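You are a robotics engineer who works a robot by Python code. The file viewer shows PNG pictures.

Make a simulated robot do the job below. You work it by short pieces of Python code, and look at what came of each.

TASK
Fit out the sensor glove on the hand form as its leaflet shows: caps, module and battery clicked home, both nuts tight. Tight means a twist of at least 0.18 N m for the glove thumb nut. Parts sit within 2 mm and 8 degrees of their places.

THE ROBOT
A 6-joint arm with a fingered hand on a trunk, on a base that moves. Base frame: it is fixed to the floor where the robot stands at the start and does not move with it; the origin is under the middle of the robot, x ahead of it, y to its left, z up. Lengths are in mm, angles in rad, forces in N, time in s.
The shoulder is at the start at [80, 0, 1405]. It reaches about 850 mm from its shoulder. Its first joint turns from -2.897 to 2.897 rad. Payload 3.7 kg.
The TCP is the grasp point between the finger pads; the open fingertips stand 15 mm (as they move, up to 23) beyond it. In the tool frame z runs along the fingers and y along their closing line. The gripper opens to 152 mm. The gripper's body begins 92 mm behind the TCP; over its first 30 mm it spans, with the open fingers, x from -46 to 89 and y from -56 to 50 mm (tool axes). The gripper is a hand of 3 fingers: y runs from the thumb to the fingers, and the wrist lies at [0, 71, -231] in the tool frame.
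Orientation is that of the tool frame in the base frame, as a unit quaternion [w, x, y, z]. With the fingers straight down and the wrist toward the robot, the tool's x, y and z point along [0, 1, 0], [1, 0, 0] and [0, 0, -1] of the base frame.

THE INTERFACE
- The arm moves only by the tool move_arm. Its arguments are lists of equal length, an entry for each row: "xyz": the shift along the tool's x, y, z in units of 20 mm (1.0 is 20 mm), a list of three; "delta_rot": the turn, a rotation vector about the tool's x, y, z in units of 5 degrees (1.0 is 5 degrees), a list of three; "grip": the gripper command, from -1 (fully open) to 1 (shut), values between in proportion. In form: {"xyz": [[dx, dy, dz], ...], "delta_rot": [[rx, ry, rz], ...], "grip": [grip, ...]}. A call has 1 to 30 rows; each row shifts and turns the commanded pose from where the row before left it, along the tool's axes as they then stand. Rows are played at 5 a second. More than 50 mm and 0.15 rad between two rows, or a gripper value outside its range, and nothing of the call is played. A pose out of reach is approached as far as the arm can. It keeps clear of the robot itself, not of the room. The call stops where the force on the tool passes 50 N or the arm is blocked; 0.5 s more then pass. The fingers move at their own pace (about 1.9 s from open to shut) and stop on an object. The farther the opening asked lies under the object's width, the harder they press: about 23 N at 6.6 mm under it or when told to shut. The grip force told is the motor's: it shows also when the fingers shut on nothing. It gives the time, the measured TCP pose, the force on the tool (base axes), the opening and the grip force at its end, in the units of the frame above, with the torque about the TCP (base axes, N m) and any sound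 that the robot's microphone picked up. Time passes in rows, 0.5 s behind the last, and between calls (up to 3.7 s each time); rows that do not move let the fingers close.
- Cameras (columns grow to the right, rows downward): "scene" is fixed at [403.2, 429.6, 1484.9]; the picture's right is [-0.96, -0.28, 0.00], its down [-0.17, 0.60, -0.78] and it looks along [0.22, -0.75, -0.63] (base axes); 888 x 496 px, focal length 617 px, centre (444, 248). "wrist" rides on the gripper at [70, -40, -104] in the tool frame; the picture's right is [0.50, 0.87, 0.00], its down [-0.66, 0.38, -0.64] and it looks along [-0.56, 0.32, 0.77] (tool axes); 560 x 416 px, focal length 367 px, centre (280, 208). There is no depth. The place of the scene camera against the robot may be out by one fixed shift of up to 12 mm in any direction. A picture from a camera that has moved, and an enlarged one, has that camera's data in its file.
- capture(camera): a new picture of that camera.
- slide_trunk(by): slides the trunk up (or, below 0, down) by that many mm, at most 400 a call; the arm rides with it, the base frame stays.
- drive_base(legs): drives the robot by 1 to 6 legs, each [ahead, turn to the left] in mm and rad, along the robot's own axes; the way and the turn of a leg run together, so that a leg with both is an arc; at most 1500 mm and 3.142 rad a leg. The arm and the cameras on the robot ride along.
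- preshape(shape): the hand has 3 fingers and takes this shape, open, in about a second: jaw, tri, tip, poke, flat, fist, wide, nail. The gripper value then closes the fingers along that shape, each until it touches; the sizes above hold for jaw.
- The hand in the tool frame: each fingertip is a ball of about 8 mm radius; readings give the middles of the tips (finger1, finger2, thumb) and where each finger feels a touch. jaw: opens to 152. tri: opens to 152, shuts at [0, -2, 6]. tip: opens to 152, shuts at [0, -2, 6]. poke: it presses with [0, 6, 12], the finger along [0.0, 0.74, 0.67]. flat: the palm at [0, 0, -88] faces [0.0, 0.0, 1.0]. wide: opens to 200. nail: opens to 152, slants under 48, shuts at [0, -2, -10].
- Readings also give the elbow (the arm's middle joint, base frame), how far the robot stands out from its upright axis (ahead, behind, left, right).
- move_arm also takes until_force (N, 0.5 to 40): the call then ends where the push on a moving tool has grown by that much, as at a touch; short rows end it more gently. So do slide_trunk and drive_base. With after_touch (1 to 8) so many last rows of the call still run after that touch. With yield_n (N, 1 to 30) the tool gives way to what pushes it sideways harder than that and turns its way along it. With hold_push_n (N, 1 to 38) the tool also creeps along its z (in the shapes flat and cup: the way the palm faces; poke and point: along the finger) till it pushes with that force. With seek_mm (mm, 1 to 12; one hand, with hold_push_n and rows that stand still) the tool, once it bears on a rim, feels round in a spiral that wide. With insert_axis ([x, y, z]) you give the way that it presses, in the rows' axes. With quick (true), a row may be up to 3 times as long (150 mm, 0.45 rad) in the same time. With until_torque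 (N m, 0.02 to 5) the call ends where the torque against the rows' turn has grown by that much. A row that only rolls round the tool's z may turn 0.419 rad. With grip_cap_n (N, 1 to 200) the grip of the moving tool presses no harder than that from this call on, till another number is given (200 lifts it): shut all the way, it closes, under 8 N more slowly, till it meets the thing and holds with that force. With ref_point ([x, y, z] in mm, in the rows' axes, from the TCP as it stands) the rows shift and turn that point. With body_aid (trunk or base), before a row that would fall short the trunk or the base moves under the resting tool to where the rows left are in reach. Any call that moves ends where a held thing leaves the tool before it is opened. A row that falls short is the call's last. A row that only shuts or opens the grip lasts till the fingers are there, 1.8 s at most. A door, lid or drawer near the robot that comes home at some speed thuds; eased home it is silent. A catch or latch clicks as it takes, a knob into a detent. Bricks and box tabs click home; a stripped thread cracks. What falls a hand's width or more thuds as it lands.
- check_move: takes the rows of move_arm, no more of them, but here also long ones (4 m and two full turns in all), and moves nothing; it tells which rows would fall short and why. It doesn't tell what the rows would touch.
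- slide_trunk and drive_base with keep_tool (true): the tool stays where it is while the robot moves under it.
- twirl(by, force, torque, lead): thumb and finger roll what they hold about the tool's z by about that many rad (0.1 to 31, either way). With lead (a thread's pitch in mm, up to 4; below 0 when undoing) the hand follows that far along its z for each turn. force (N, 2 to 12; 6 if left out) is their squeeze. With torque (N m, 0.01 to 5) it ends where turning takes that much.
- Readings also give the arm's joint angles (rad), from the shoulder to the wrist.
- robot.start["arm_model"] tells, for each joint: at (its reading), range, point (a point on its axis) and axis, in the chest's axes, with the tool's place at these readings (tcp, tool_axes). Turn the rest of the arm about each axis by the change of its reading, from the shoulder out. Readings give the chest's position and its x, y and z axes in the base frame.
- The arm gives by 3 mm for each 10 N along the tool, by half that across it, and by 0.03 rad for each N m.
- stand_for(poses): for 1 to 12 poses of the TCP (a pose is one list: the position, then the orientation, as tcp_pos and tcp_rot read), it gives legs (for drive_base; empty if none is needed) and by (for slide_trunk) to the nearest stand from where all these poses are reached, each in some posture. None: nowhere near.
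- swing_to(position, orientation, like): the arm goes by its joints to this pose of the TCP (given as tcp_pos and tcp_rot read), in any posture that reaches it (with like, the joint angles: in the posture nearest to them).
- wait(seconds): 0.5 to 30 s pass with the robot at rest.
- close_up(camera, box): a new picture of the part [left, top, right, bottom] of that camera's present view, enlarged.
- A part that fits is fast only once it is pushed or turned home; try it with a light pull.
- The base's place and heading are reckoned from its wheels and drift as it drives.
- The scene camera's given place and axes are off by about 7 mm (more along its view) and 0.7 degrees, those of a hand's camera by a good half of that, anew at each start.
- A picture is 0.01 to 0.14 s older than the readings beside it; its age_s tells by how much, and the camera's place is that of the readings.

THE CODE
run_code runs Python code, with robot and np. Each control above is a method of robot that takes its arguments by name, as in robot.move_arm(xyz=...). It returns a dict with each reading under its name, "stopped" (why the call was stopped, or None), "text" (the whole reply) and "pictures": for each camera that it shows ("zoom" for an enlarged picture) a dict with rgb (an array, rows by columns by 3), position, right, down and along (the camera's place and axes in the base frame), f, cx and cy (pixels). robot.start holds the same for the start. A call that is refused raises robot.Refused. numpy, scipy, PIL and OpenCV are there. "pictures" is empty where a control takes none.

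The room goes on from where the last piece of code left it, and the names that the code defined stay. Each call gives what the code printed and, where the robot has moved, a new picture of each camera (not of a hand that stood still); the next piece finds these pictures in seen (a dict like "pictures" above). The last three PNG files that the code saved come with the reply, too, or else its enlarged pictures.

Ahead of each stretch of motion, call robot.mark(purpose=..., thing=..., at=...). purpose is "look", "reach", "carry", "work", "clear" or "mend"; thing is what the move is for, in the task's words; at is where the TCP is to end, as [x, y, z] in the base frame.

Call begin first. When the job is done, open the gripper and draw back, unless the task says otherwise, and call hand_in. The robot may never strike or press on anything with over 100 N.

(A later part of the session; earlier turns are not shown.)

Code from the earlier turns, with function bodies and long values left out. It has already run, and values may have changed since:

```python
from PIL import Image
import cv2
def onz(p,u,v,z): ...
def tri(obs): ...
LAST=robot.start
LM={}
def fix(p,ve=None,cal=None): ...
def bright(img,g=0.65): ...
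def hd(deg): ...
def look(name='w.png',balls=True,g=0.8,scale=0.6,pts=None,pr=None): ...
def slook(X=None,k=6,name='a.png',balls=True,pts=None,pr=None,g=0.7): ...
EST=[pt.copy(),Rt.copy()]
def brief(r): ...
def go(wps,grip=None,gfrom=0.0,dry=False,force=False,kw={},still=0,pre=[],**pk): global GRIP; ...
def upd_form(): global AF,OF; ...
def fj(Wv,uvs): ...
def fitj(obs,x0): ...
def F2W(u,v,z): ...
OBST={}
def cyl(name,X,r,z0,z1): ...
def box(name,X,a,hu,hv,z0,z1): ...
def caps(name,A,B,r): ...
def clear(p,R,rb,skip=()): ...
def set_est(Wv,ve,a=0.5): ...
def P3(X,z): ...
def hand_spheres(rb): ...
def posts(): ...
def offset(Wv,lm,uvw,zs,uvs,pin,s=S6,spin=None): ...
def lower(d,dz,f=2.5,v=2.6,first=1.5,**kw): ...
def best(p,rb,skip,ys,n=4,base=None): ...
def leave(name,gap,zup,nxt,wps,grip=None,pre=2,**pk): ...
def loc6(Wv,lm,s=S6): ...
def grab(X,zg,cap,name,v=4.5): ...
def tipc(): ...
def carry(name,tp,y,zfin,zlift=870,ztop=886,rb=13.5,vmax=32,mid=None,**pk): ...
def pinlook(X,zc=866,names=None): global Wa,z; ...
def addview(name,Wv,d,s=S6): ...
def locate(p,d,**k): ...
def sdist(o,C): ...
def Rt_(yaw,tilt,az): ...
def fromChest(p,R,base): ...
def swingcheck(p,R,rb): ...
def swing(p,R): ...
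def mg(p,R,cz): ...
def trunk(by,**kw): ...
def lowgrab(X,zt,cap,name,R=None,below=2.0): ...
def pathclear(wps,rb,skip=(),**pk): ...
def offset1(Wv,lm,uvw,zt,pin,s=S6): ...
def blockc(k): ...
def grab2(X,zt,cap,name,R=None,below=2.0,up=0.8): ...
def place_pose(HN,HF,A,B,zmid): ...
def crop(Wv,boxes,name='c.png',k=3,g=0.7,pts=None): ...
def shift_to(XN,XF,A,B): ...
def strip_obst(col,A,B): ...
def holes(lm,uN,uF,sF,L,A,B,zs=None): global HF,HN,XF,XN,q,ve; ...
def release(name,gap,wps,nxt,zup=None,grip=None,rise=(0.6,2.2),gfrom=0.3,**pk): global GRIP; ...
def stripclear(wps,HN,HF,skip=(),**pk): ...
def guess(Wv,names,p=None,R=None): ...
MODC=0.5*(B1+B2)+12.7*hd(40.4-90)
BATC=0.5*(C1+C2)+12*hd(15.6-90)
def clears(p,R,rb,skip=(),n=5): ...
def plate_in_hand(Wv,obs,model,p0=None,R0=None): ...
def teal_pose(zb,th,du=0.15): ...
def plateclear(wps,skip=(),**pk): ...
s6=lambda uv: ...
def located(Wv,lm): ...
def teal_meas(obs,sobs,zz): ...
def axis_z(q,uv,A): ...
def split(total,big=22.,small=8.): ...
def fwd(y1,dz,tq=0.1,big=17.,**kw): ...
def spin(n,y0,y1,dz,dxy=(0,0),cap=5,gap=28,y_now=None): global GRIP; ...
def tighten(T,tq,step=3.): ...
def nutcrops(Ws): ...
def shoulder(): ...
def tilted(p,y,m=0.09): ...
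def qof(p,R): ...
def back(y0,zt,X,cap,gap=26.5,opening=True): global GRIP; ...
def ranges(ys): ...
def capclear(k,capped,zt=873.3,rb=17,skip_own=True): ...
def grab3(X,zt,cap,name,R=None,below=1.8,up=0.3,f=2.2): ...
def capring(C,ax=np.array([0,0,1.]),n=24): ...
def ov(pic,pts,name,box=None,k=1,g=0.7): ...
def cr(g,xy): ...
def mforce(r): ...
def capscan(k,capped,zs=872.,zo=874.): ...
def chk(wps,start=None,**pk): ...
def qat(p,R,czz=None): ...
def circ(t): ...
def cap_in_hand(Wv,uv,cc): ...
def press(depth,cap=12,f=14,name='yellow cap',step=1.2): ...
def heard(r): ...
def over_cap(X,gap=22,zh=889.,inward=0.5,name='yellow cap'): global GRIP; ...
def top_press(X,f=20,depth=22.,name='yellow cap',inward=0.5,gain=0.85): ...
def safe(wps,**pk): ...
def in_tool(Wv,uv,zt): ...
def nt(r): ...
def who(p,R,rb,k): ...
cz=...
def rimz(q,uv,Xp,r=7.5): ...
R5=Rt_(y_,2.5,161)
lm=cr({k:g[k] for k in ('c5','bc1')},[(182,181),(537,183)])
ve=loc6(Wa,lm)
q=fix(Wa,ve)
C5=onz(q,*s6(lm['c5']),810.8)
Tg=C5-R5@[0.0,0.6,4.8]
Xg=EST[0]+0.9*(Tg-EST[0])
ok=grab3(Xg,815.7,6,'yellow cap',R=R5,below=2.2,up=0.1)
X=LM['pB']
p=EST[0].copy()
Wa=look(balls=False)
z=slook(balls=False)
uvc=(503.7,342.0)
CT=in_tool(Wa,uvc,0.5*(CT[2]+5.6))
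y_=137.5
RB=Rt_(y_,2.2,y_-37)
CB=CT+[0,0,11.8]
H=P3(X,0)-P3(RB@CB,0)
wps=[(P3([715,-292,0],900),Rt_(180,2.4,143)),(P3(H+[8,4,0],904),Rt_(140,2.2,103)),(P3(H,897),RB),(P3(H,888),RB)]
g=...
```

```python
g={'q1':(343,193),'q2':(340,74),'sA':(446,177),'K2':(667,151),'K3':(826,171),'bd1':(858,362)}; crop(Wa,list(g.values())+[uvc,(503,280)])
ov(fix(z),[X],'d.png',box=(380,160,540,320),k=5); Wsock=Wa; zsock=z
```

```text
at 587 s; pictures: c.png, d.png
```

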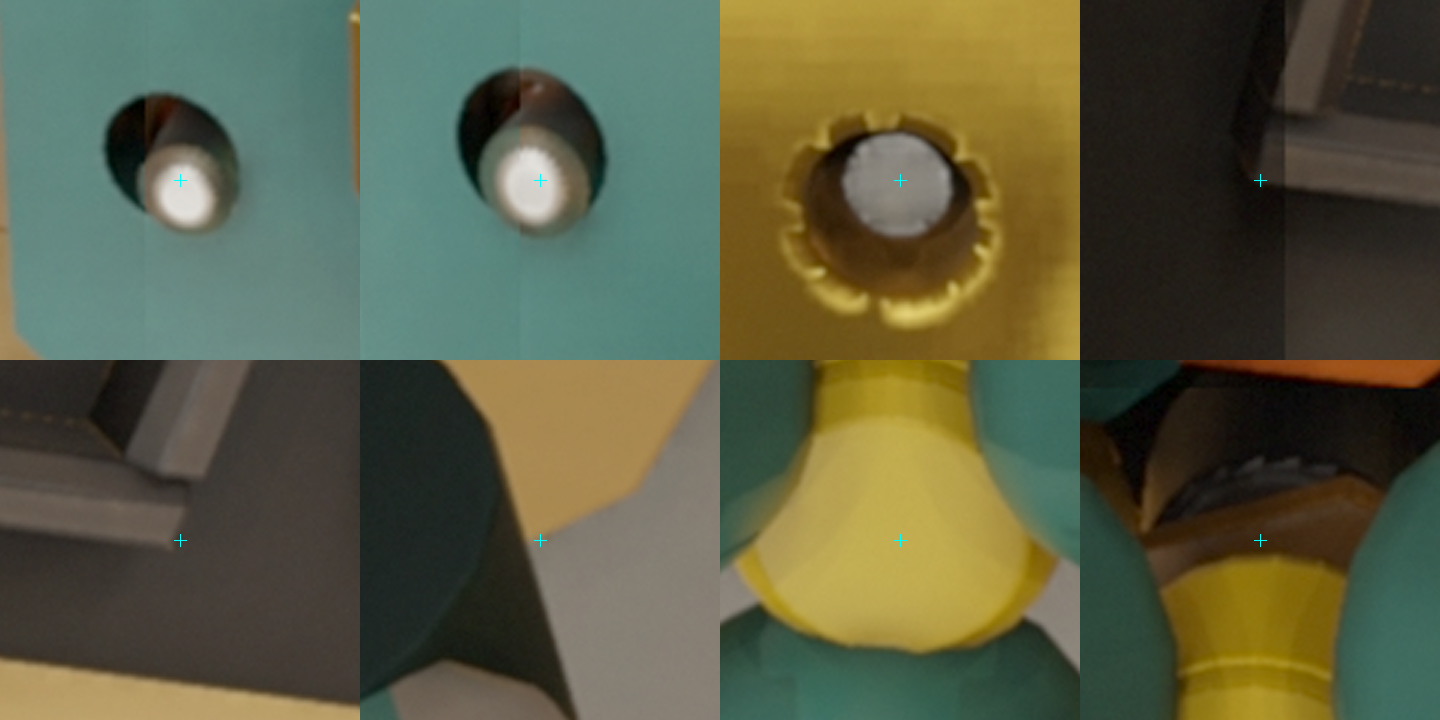

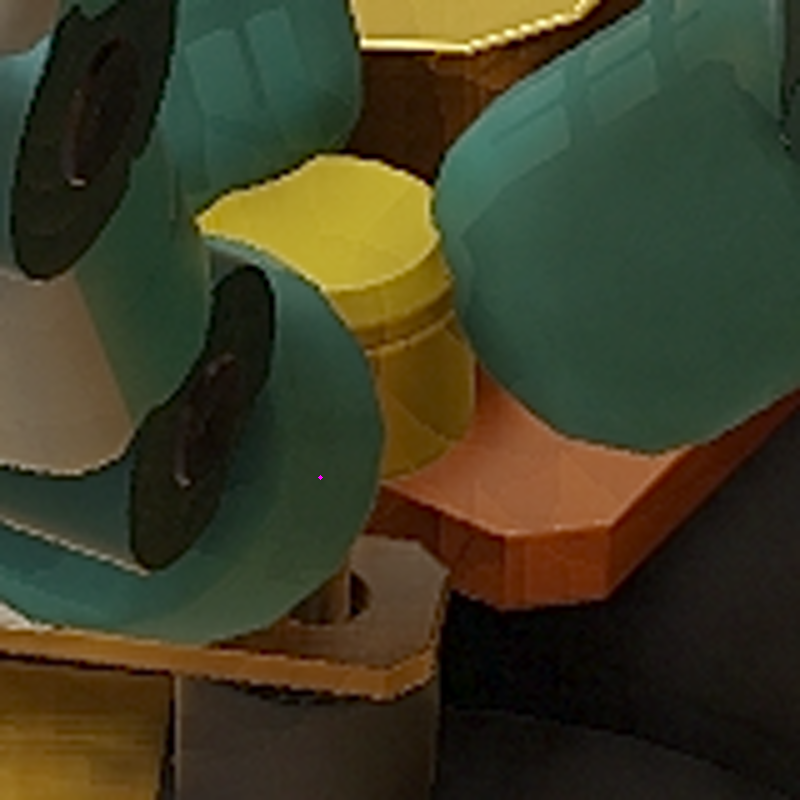

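```python
lm=cr(g,[(187,195),(533,185),(898,184),(1250,181),(172,548),(None,None)]); ve=loc6(Wa,lm); q=fix(Wa,ve); qsock=q
uvc=(502.3,341.0); CT=in_tool(Wa,uvc,5.6)
C=EST[0]+EST[1]@CT; print('cap top',C,'need',X-C)
zf=fix(z); C2,e=tri([(q,s6(uvc)),(zf,np.array([380+325/5-0.4,160+222/5-0.4])+[1.5,0.5])]); print(C2,e,X-C2,(C2-EST[0])@EST[1])
ov(q,list(capring(C2))+[X,P3(X,858)],'c.png',box=(730,400,930,640),k=4)
zf2=dict(zf); zf2['cx']=zf['cx']-1.5; zf2['cy']=zf['cy']-0.5
ov(zf2,list(capring(C2))+[X,P3(X,857.6)],'d.png',box=(380,160,540,320),k=5);
```

```text
locate worst px 2.2
tool [ 587.98 -311.89  885.85] yaw 137.64 [ 0.6  -1.73] | est was [-0.44  1.23  1.48] 137.64 [ 0.57 -2.08]
cap top [ 587.   -311.09  880.22] need [ -0.31   1.73 -14.6 ]
[ 586.97 -311.53  880.89] [np.float64(0.07956975159037943), np.float64(0.07956975159030748)] [ -0.28   2.17 -15.28] [0.32 1.14 4.94]
at 587 s; pictures: c.png, d.png
```

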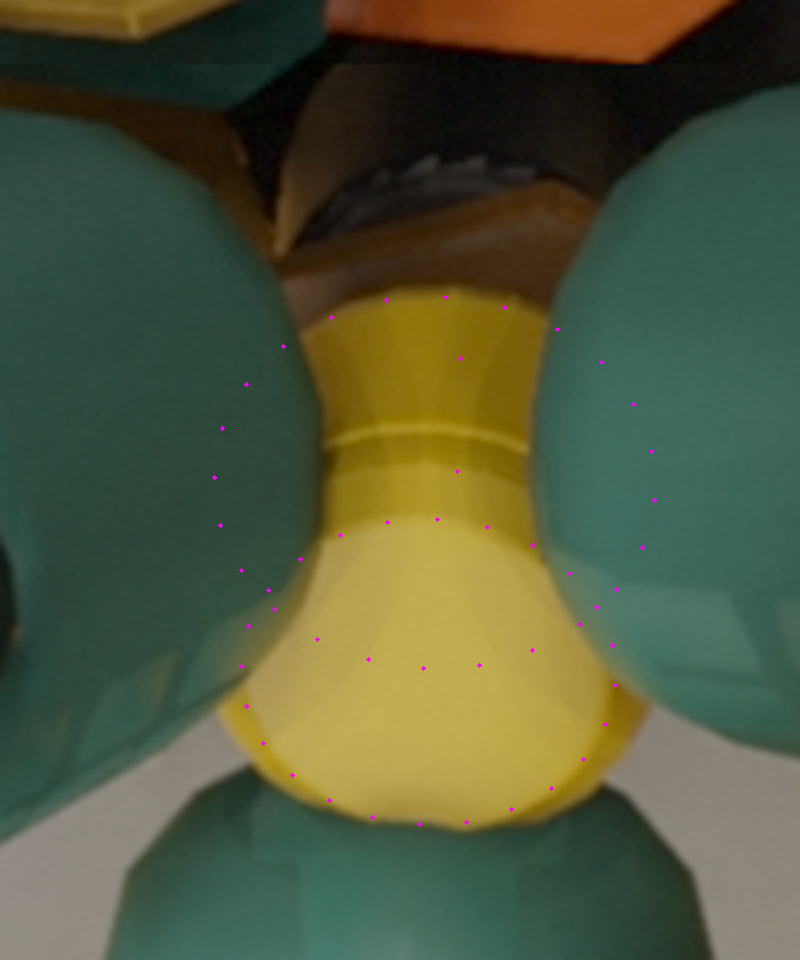

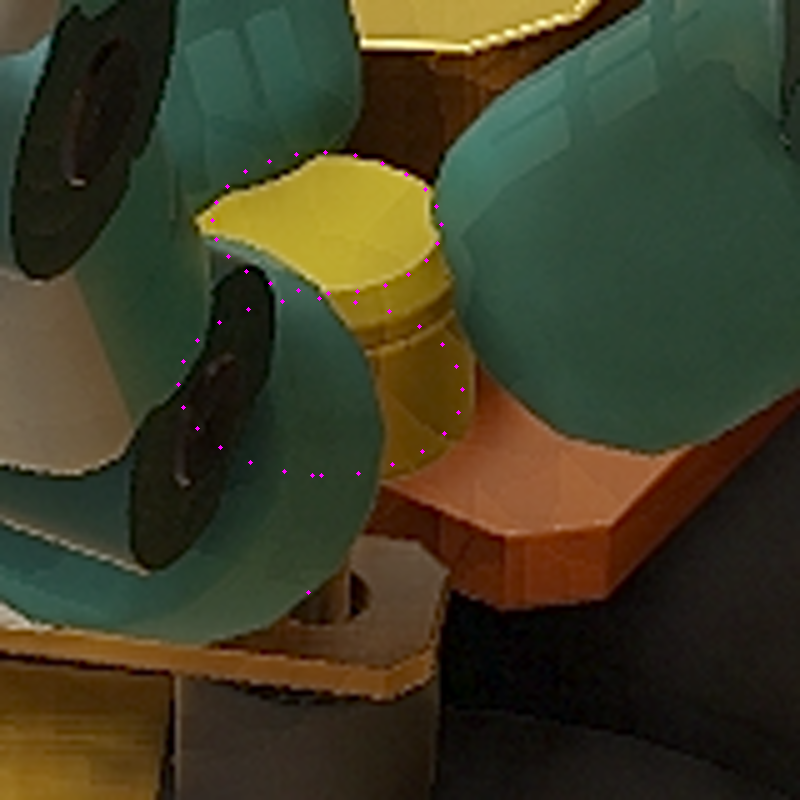

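```python
CT=(C2-EST[0])@EST[1]
r=go([(EST[0]+[0.25,2.0,-1.2],EST[1])],vmax=2)
pinlook(X,868); g=guess(Wa,['q1','q2','sA','K2','K3']); crop(Wa,list(g.values())+[uvc,(503,280)])
ov(zf2|{'rgb':z['rgb']},list(capring(C2+[0.25,2.0,-1.2]))+[X,P3(X,857.6)],'d.png',box=(380,160,540,320),k=5);
```

```text
rows 2 min margin 0.11 at 1 max jump 0.00 q_end [ 0.86 -0.06  0.    1.89  0.16 -1.12  2.89]
t 587.7 p [587.0, -310.3, 885.1] yaw 137.8 F [-1.0, 0.0, 0.5] M [0.0, -0.02, 0.02] gap 11.4 ff 5.9 tips [[12.0, 6.6, 7.1], [-12.3, 7.3, 5.6], [0.8, -14.1, 5.0]]
   > touch: [[6.6, 3.8, 5.7], [-5.9, 4.0, 6.4], [-0.3, -6.7, 5.7]]
   read-est [-0.54  0.01  0.02] [-0.04 -0.15  0.12]
at 588 s; pictures: scene, wrist, a.png, c.png, d.png
```

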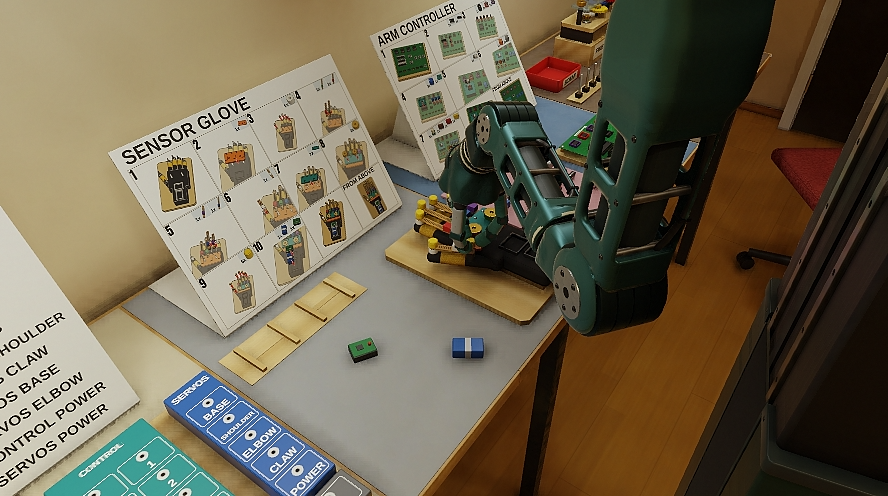

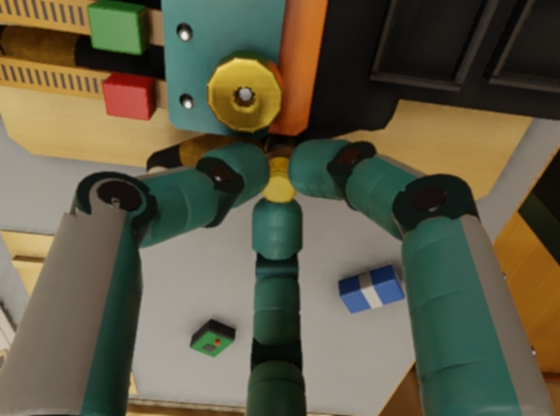

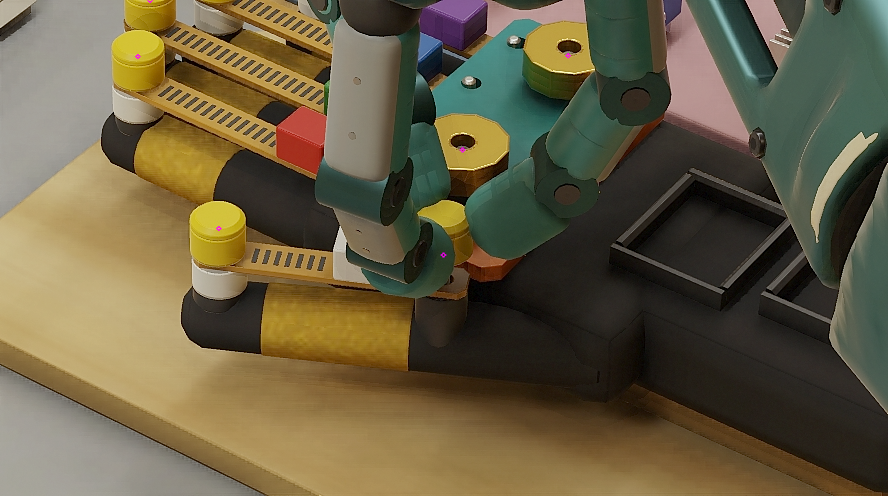

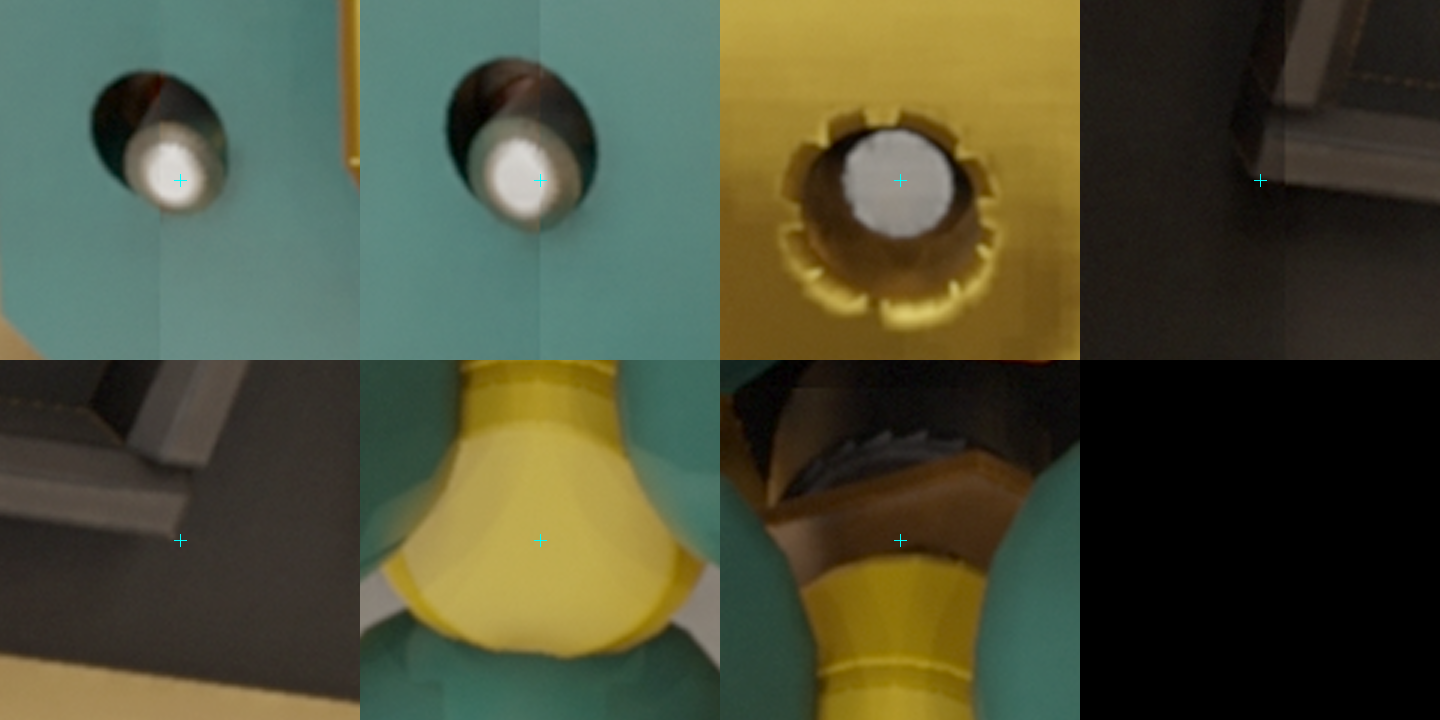

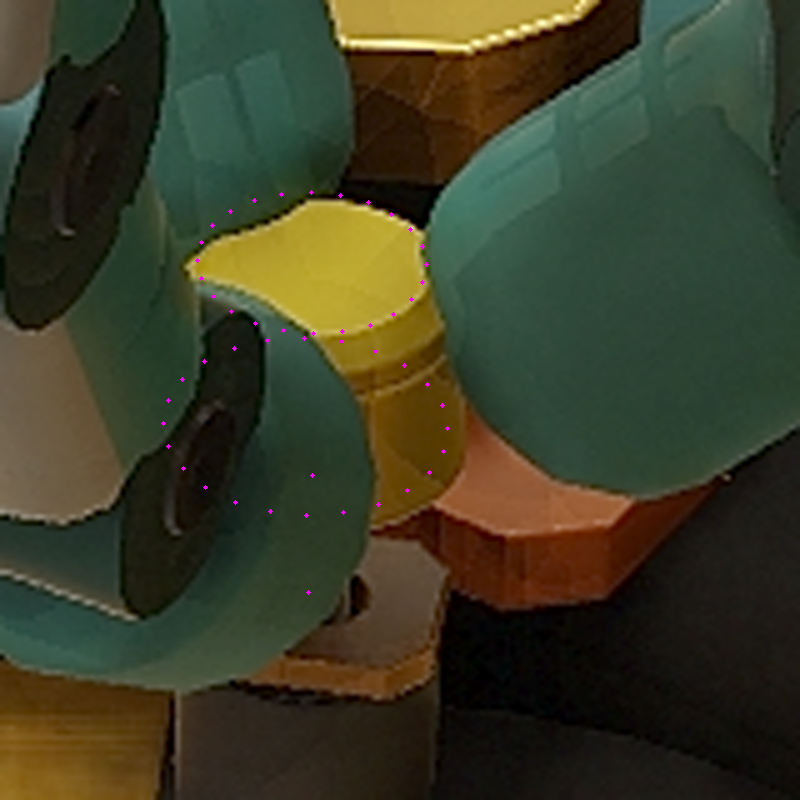

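```python
lm=cr(g,[(173,172),(523,178),(898,183),(1250,179),(172,536)]); ve=loc6(Wa,lm); q=fix(Wa,ve)
C=EST[0]+EST[1]@CT; need=X-C-0.5*hd(198); print('cap top',C,'need',need)
if np.linalg.norm(need[:2])<1.2:
    z0=EST[0][2]; dz=C[2]-873.3
    r=lower(P3(need,0)*0.7,dz,f=2.2,v=1.6,first=0.6); print('down',z0-EST[0][2],'of',dz,r['stopped'])
    pinlook(X,868); g=guess(Wa,['q1','q2','sA','K2','K3']); crop(Wa,list(g.values())+[uvc,(503,280)])
    ov(zf2|{'rgb':z['rgb']},list(capring(P3(X,874)))+[X,P3(X,857.6)],'d.png',box=(380,160,540,320),k=5);
```

```text
locate worst px 2.2
tool [ 587.88 -309.73  884.6 ] yaw 137.73 [ 0.51 -1.67] | est was [ 0.3  -0.15  0.06] 137.65 [ 0.6  -1.91]
cap top [ 586.86 -309.36  879.64] need [  0.31   0.16 -14.03]
rows 4 min margin 0.12 at 0 max jump 0.01 q_end [ 0.86 -0.06  0.    1.87  0.16 -1.1   2.88]
t 589.0 p [587.0, -310.7, 878.6] yaw 137.8 F [-1.0, -0.4, 1.9] M [0.04, 0.0, -0.02] gap 11.5 ff 6.1 tips [[12.0, 6.6, 7.1], [-12.3, 7.3, 5.6], [-0.2, -12.0, 5.2]]
   > touch: [[7.3, 3.5, 6.3], [-5.4, 3.7, 7.1], [-2.3, -8.1, 7.0]]
   read-est [-0.34 -1.21  0.41] [-0.22 -0.3   0.12]
down 6.296690990300249 of 6.338178438081286 None
at 589 s; pictures: scene, wrist, a.png, c.png, d.png
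```

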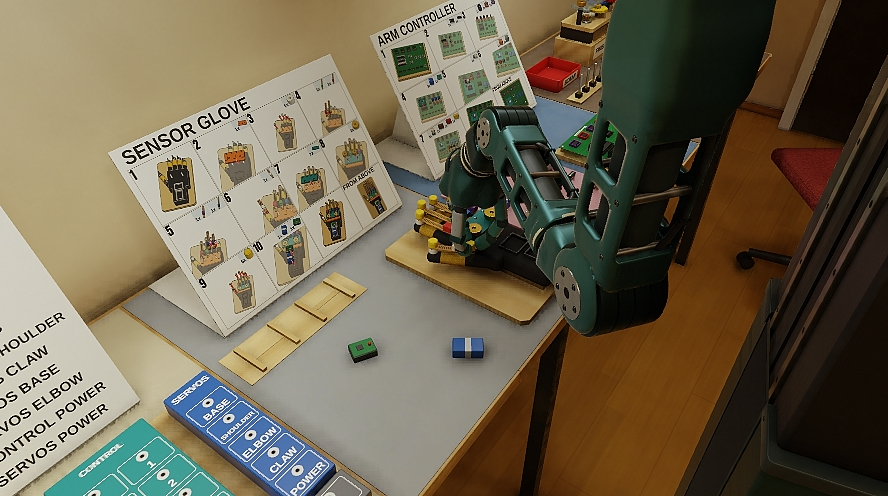

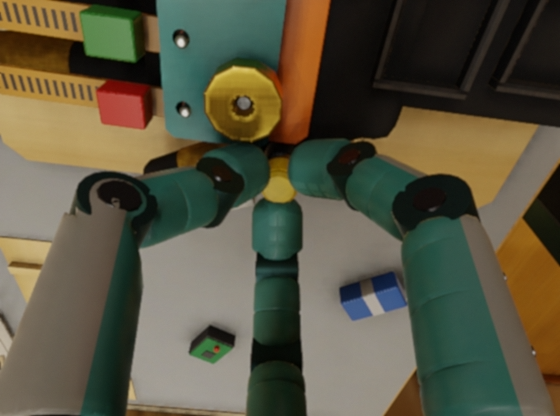

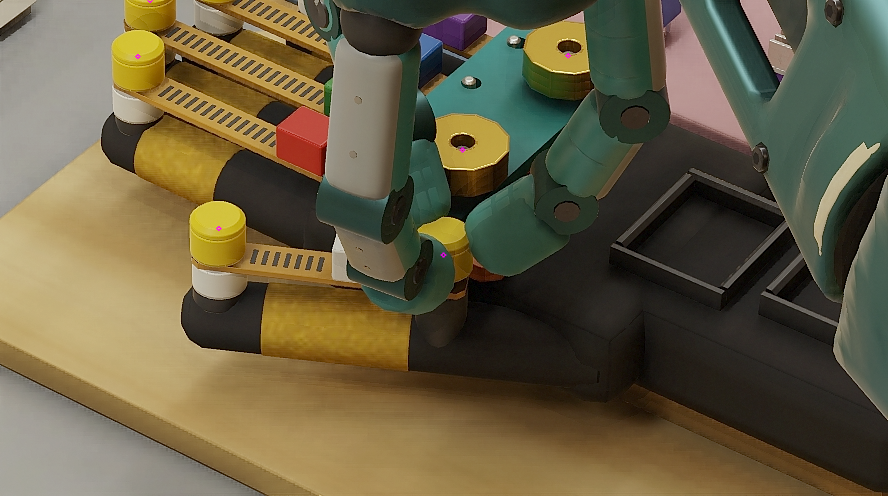

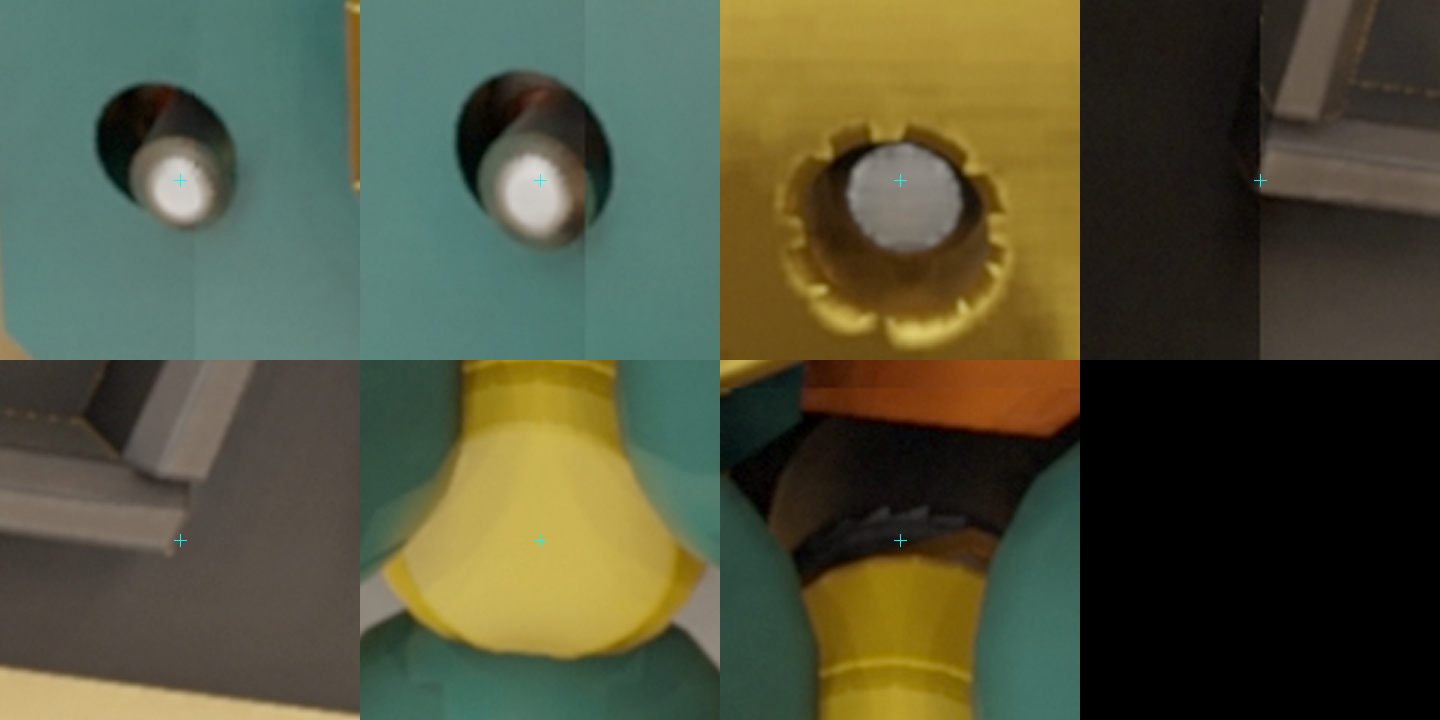

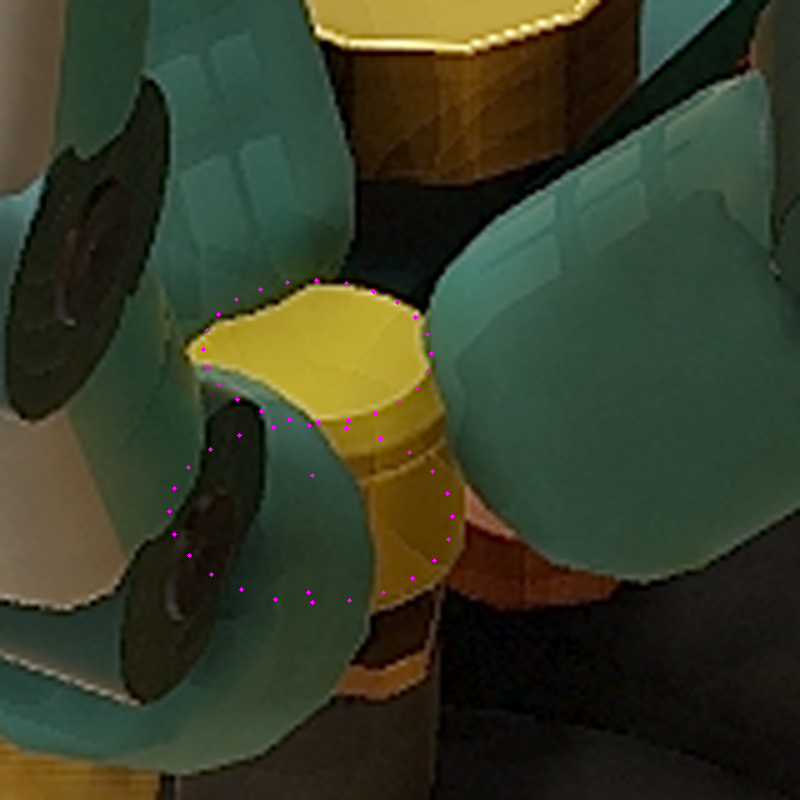

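```python
lm=cr(g,[(180,189),(535,194),(905,197),(1250,188),(170,551)]); ve=loc6(Wa,lm)
r=over_cap(X,gap=21,zh=889.5,inward=0.0); print(heard(r))
pinlook(X,868); g=guess(Wa,['q1','q2','sA','K2','K3']); crop(Wa,list(g.values())+[(503,280)])
ov(zf2|{'rgb':z['rgb']},list(capring(P3(X,870.8)))+[X,P3(X,857.6)],'d.png',box=(380,160,540,320),k=5);
```

```text
locate worst px 2.3
tool [ 587.81 -310.32  878.54] yaw 137.66 [ 0.58 -1.78] | est was [ 0.25  0.58 -0.24] 137.70 [ 0.58 -1.81]
t 592.0 p [585.2, -307.9, 889.7] yaw 137.9 F [-0.2, 0.5, 0.2] M [-0.01, -0.01, 0.0] gap 0.1 ff 19.4 tips [[6.6, 3.6, 6.0], [-6.4, 4.1, 6.9], [0.2, -6.9, 6.2]]
[]
at 592 s; pictures: scene, wrist, a.png, c.png, d.png
```

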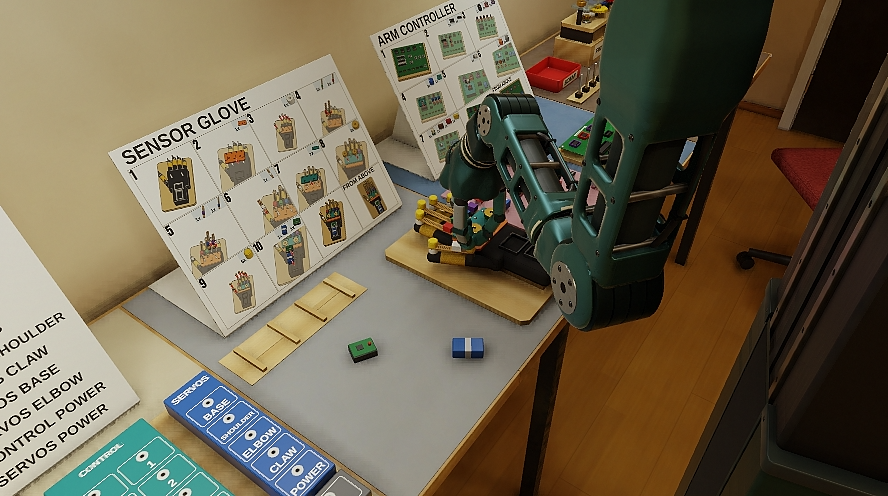

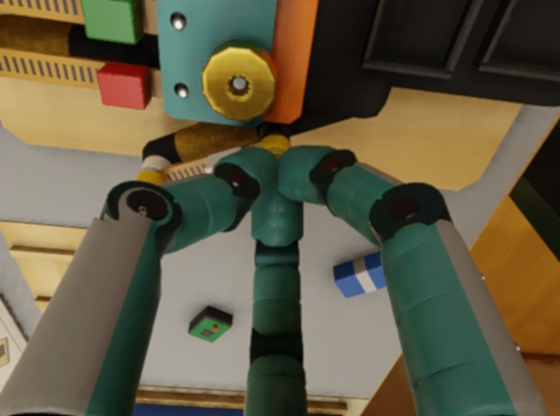

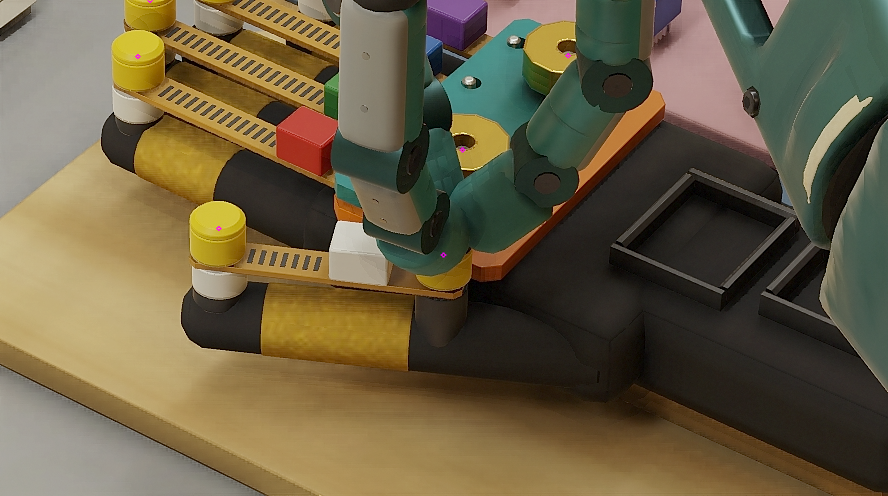

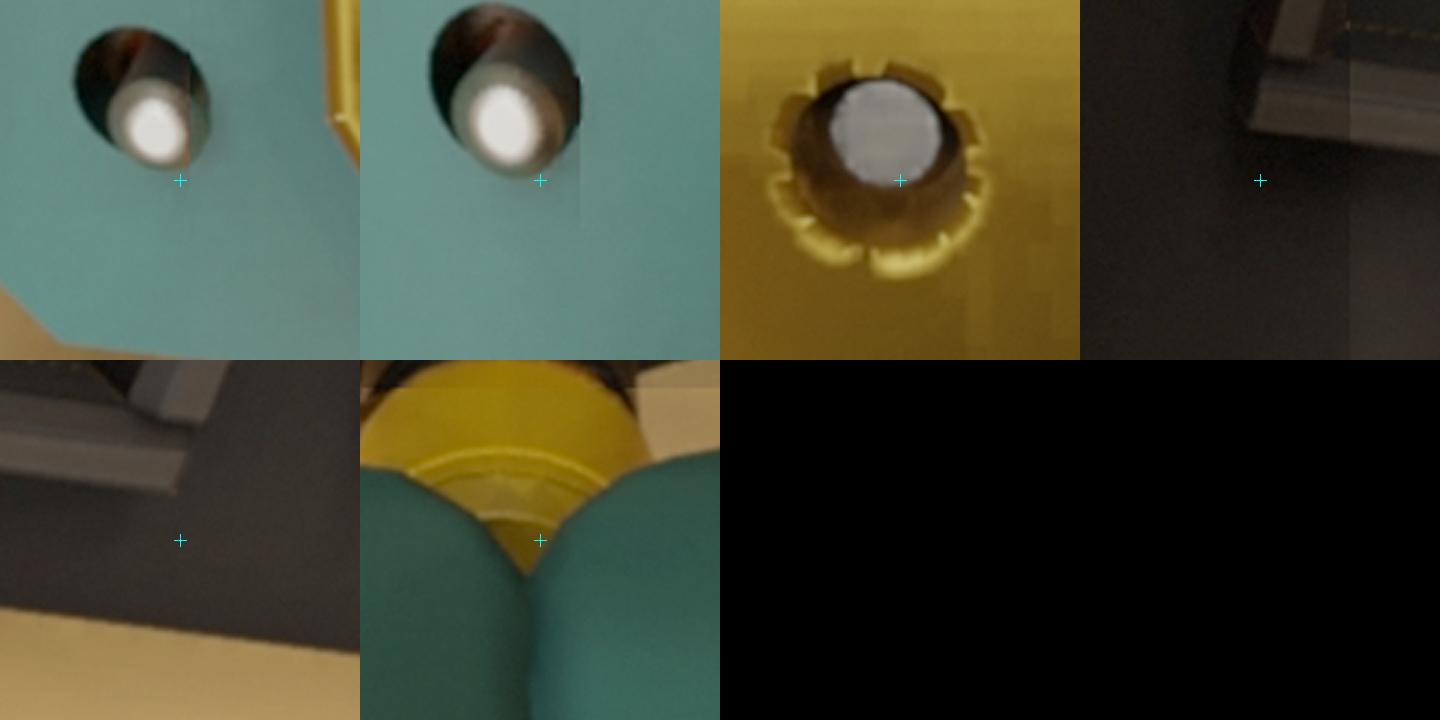

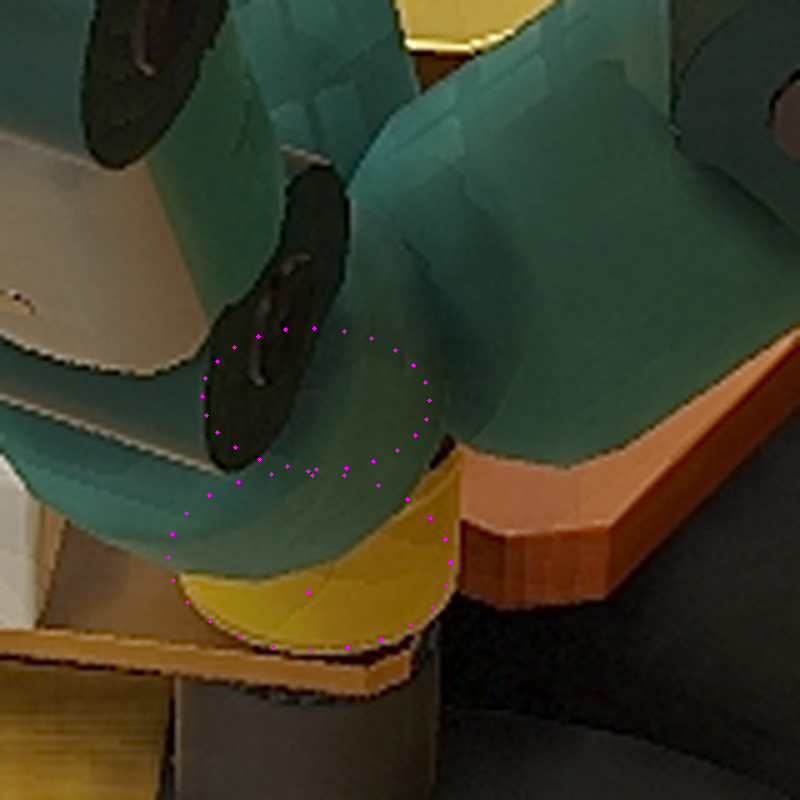

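```python
lm=cr(g,[(157,131),(505,123),(886,133),(1245,130),(175,494)]); ve=loc6(Wa,lm)
r=top_press(X,f=18,inward=0.3)
pinlook(X,868); ov(zf2|{'rgb':z['rgb']},list(capring(P3(X,870.8)))+[X,P3(X,857.6)],'d.png',box=(380,160,540,320),k=5);
```

```text
locate worst px 2.5
tool [ 586.31 -307.48  889.91] yaw 137.71 [0.04 0.31] | est was [ 0.38 -1.88 -0.41] 137.68 [0. 0.]
shift [ 0.17 -1.39  0.  ]
t 594.0 p [585.3, -308.8, 887.6] yaw 137.9 F [0.5, 1.2, 4.0] M [0.03, -0.04, 0.01] gap 0.1 ff 4.8 tips [[6.6, 3.6, 6.0], [-6.7, 3.9, 7.4], [0.2, -6.9, 6.2]]
   > heard: snap
   > stopped in row 8: the force on the tool changed by as much as was asked; the commanded pose now lies on the row's line, as far along as the tool got
['heard: snap']
at 594 s; pictures: scene, wrist, w.png, a.png, d.png
```

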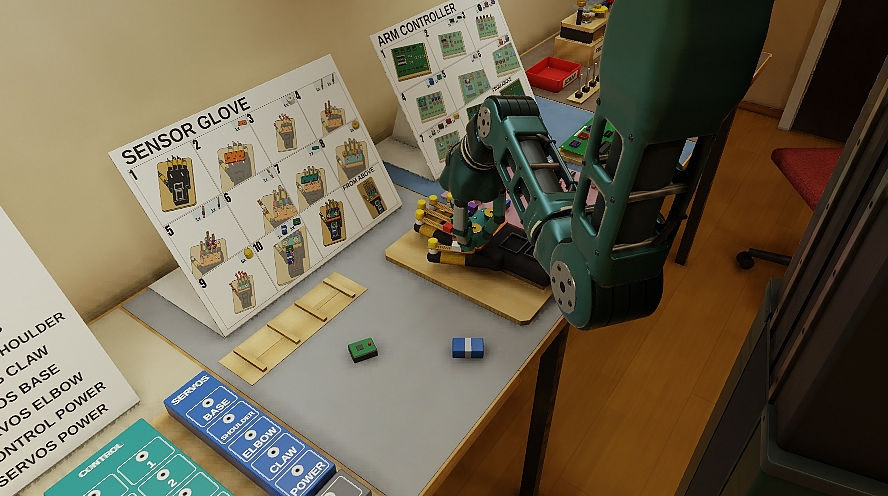

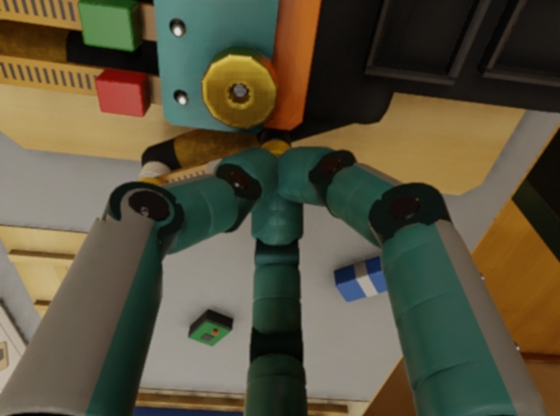

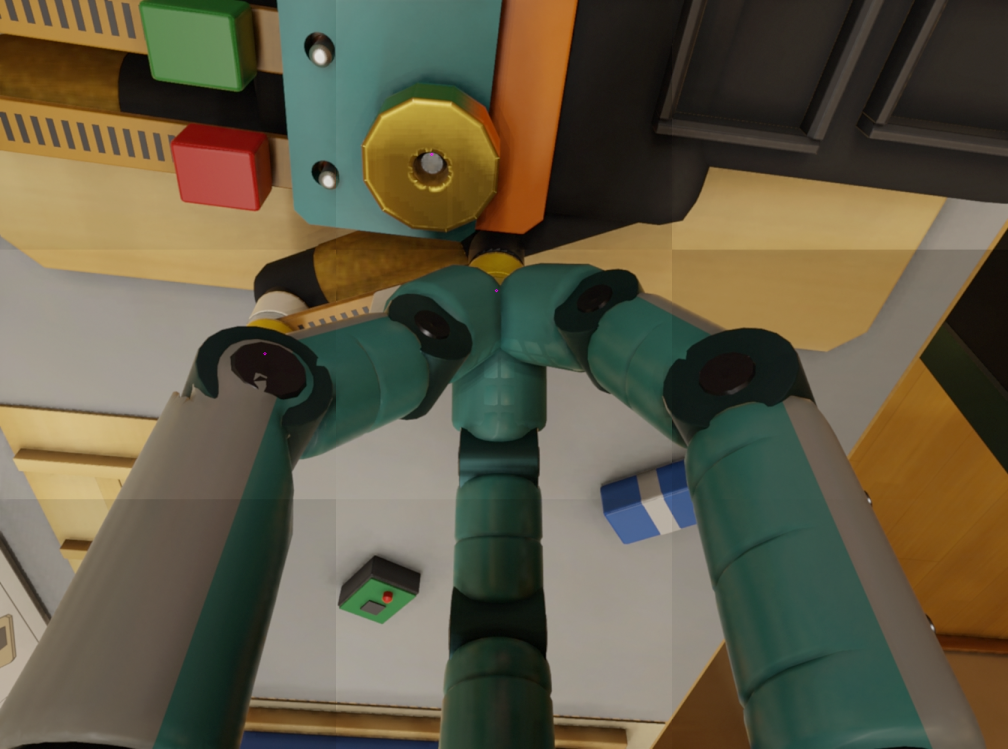

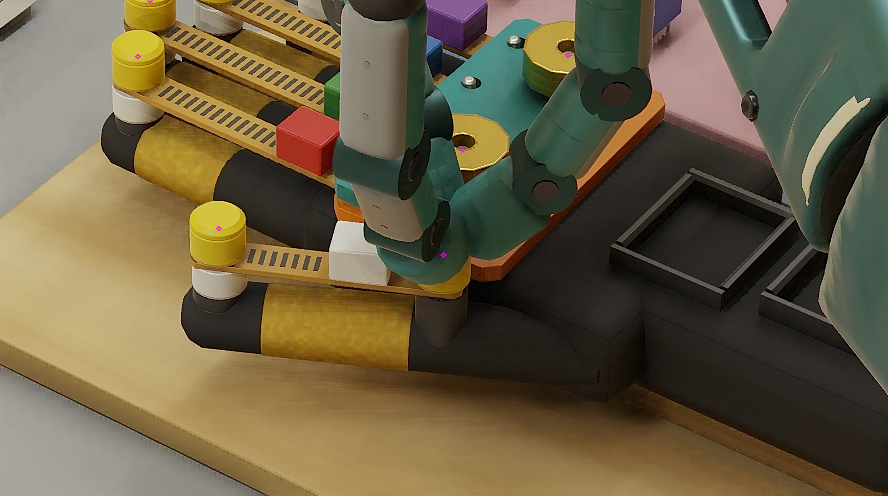

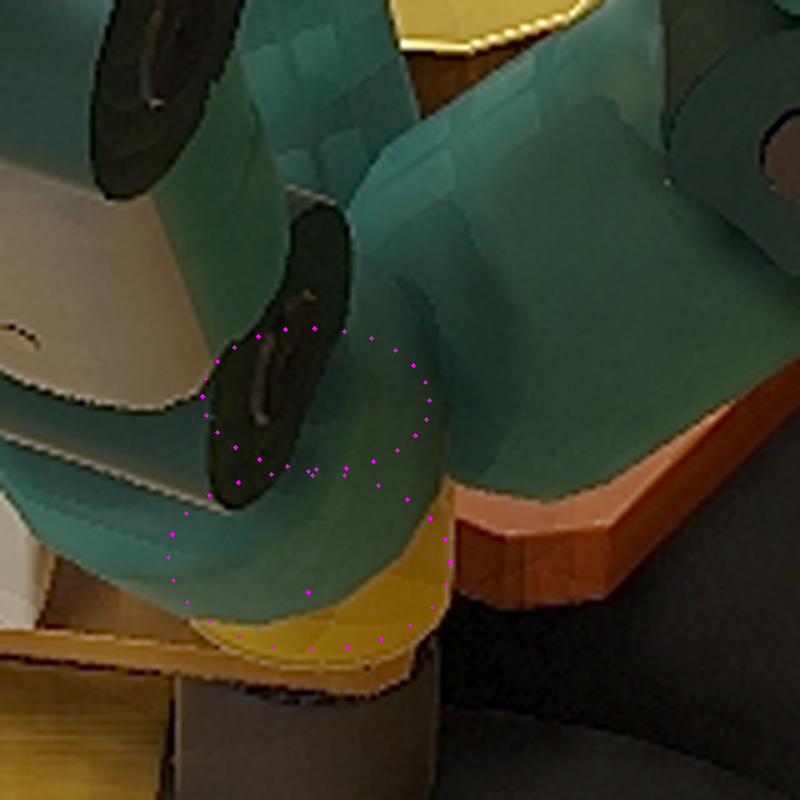

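```python
cyl('cappB',LM['pB'],7.6,857.7,870.8); LM['tB']=P3(LM['pB'],870.6)
EST[0]=np.array([586.3,-309.0,887.3])
S1=F2W(-62.2,0.1,851.6); S2=F2W(-115.3,0,851.6); print(S1,S2,MODC,BATC,OBST['oplate'],OBST['sock1'],OBST['sock2'],OBST['module'],OBST['batt'])
czs=(1422,1450,1476)
print('module pick'); 
for yy in (270,275,280,285,290,295,300): print(yy,[(mg(P3(MODC,817),yy,c_),mg(P3(MODC,850),yy,c_)) for c_ in czs])
print('module place')
for yy in (122,126,131,136,141,146,150): print(yy,[(mg(P3(S1,872),yy,c_),mg(P3(S1,895),yy,c_)) for c_ in czs],qat(P3(S1,872),yy),qat(P3(S1,872),yy,1476))
print('batt pick')
for yy in (225,235,245,255): print(yy,[(mg(P3(BATC,820),yy,c_),mg(P3(BATC,850),yy,c_)) for c_ in czs],qat(P3(BATC,820),yy),qat(P3(BATC,820),yy,1476))
print('batt place')
S2t=F2W(-121.5,0,0)
for yy in (195,200,205,210,215,221): print(yy,[(mg(P3(S2t,874),yy,c_),mg(P3(S2t,893),yy,c_)) for c_ in czs],qat(P3(S2t,874),yy,1476))
img=bright(np.asarray(Wsock['rgb']),0.5)[0:380,1050:1680]; Image.fromarray(cv2.resize(img,None,fx=2,fy=2,interpolation=cv2.INTER_CUBIC)).save('e.png')
```

```text
[ 523.51 -350.87  851.6 ] [ 473.32 -333.52  851.6 ] [ 692.53 -106.36  799.8 ] [ 548.35 -151.97  799.8 ] ('box', array([ 584.21, -372.08]), np.float64(-19.17501093845307), 26.9, 48, 851, 856.3) ('box', array([ 525.22, -350.88]), np.float64(-19.245371420930624), 16, 21.5, 851, 857) ('box', array([ 477.07, -334.06]), np.float64(-19.245371420930624), 28, 16, 851, 857) ('box', array([ 692.53, -106.36]), 40.4, 17.5, 12.7, 800, 811.5) ('box', array([ 548.35, -151.97]), 15.6, 22.2, 12, 800, 816)
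module pick
270 [(0.18, 0.08), (0.27, 0.16), (0.37, 0.25)]
275 [(0.14, 0.03), (0.23, 0.12), (0.33, 0.21)]
280 [(0.1, -0.01), (0.2, 0.08), (0.3, 0.17)]
285 [(0.06, -0.05), (0.16, 0.04), (0.27, 0.14)]
290 [(0.03, -0.09), (0.13, 0.01), (0.24, 0.1)]
295 [(-0.01, -0.12), (0.1, -0.02), (0.22, 0.07)]
300 [(-0.03, -0.15), (0.08, -0.05), (0.19, 0.05)]
module place
122 [(0.05, 0.04), (0.06, 0.05), (0.08, 0.06)] [ 1.07 -0.03  0.    1.82  0.12 -1.1   2.95] [ 1.07 -0.03  0.    1.62  0.14 -0.9   2.92]
126 [(0.14, 0.12), (0.16, 0.14), (0.19, 0.17)] [ 1.09 -0.03  0.    1.82  0.18 -1.11  2.86] [ 1.09 -0.03  0.    1.61  0.21 -0.91  2.81]
131 [(0.25, 0.23), (0.29, 0.26), (0.32, 0.29)] [ 1.11 -0.02  0.    1.81  0.26 -1.14  2.75] [ 1.11 -0.02  0.    1.61  0.29 -0.94  2.68]
136 [(0.36, 0.34), (0.4, 0.37), (0.44, 0.41)] [ 1.13 -0.02  0.    1.8   0.32 -1.16  2.64] [ 1.13 -0.01  0.    1.6   0.36 -0.97  2.56]
141 [(0.47, 0.43), (0.51, 0.48), (0.56, 0.52)] [ 1.15 -0.01  0.    1.79  0.39 -1.2   2.53] [ 1.15 -0.01  0.    1.59  0.43 -1.01  2.44]
146 [(0.57, 0.53), (0.62, 0.58), (0.67, 0.62)] [ 1.16  0.    0.    1.78  0.44 -1.24  2.43] [ 1.16  0.01  0.    1.58  0.48 -1.06  2.33]
150 [(0.64, 0.6), (0.7, 0.65), (0.75, 0.7)] [ 1.17  0.01  0.    1.77  0.48 -1.27  2.36] [ 1.17  0.02  0.    1.56  0.52 -1.1   2.25]
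batt pick
225 [(0.31, 0.22), (0.39, 0.3), (0.47, 0.38)] [ 0.86 -0.24  0.    1.82  0.69 -1.7   1.43] [ 0.86 -0.21  0.    1.59  0.68 -1.54  1.31]
235 [(0.2, 0.12), (0.29, 0.2), (0.37, 0.27)] [ 0.84 -0.21  0.    1.8   0.67 -1.8   1.31] [ 0.84 -0.17  0.    1.56  0.65 -1.64  1.19]
245 [(0.11, 0.02), (0.19, 0.1), (0.28, 0.18)] [ 0.82 -0.18  0.    1.77  0.64 -1.9   1.19] [ 0.82 -0.14  0.    1.53  0.61 -1.73  1.06]
255 [(0.02, -0.07), (0.11, 0.01), (0.19, 0.1)] [ 0.79 -0.15  0.    1.74  0.6  -1.99  1.06] [ 0.79 -0.11  0.    1.5   0.56 -1.81  0.94]
batt place
195 [(0.15, 0.1), (0.23, 0.18), (0.31, 0.25)] [ 1.39  0.08  0.    1.49  0.69 -1.7   1.42]
200 [(0.1, 0.05), (0.18, 0.13), (0.26, 0.2)] [ 1.39  0.1   0.    1.47  0.68 -1.75  1.35]
205 [(0.05, -0.0), (0.13, 0.08), (0.21, 0.16)] [ 1.38  0.12  0.    1.44  0.66 -1.79  1.29]
210 [(0.01, -0.05), (0.09, 0.03), (0.17, 0.11)] [ 1.37  0.14  0.    1.42  0.65 -1.84  1.22]
215 [(-0.04, -0.09), (0.04, -0.01), (0.13, 0.07)] [ 1.37  0.15  0.    1.4   0.63 -1.88  1.15]
221 [(-0.09, -0.15), (-0.01, -0.06), (0.08, 0.02)] [ 1.35  0.17  0.    1.37  0.6  -1.93  1.06]
at 594 s; pictures: e.png
```

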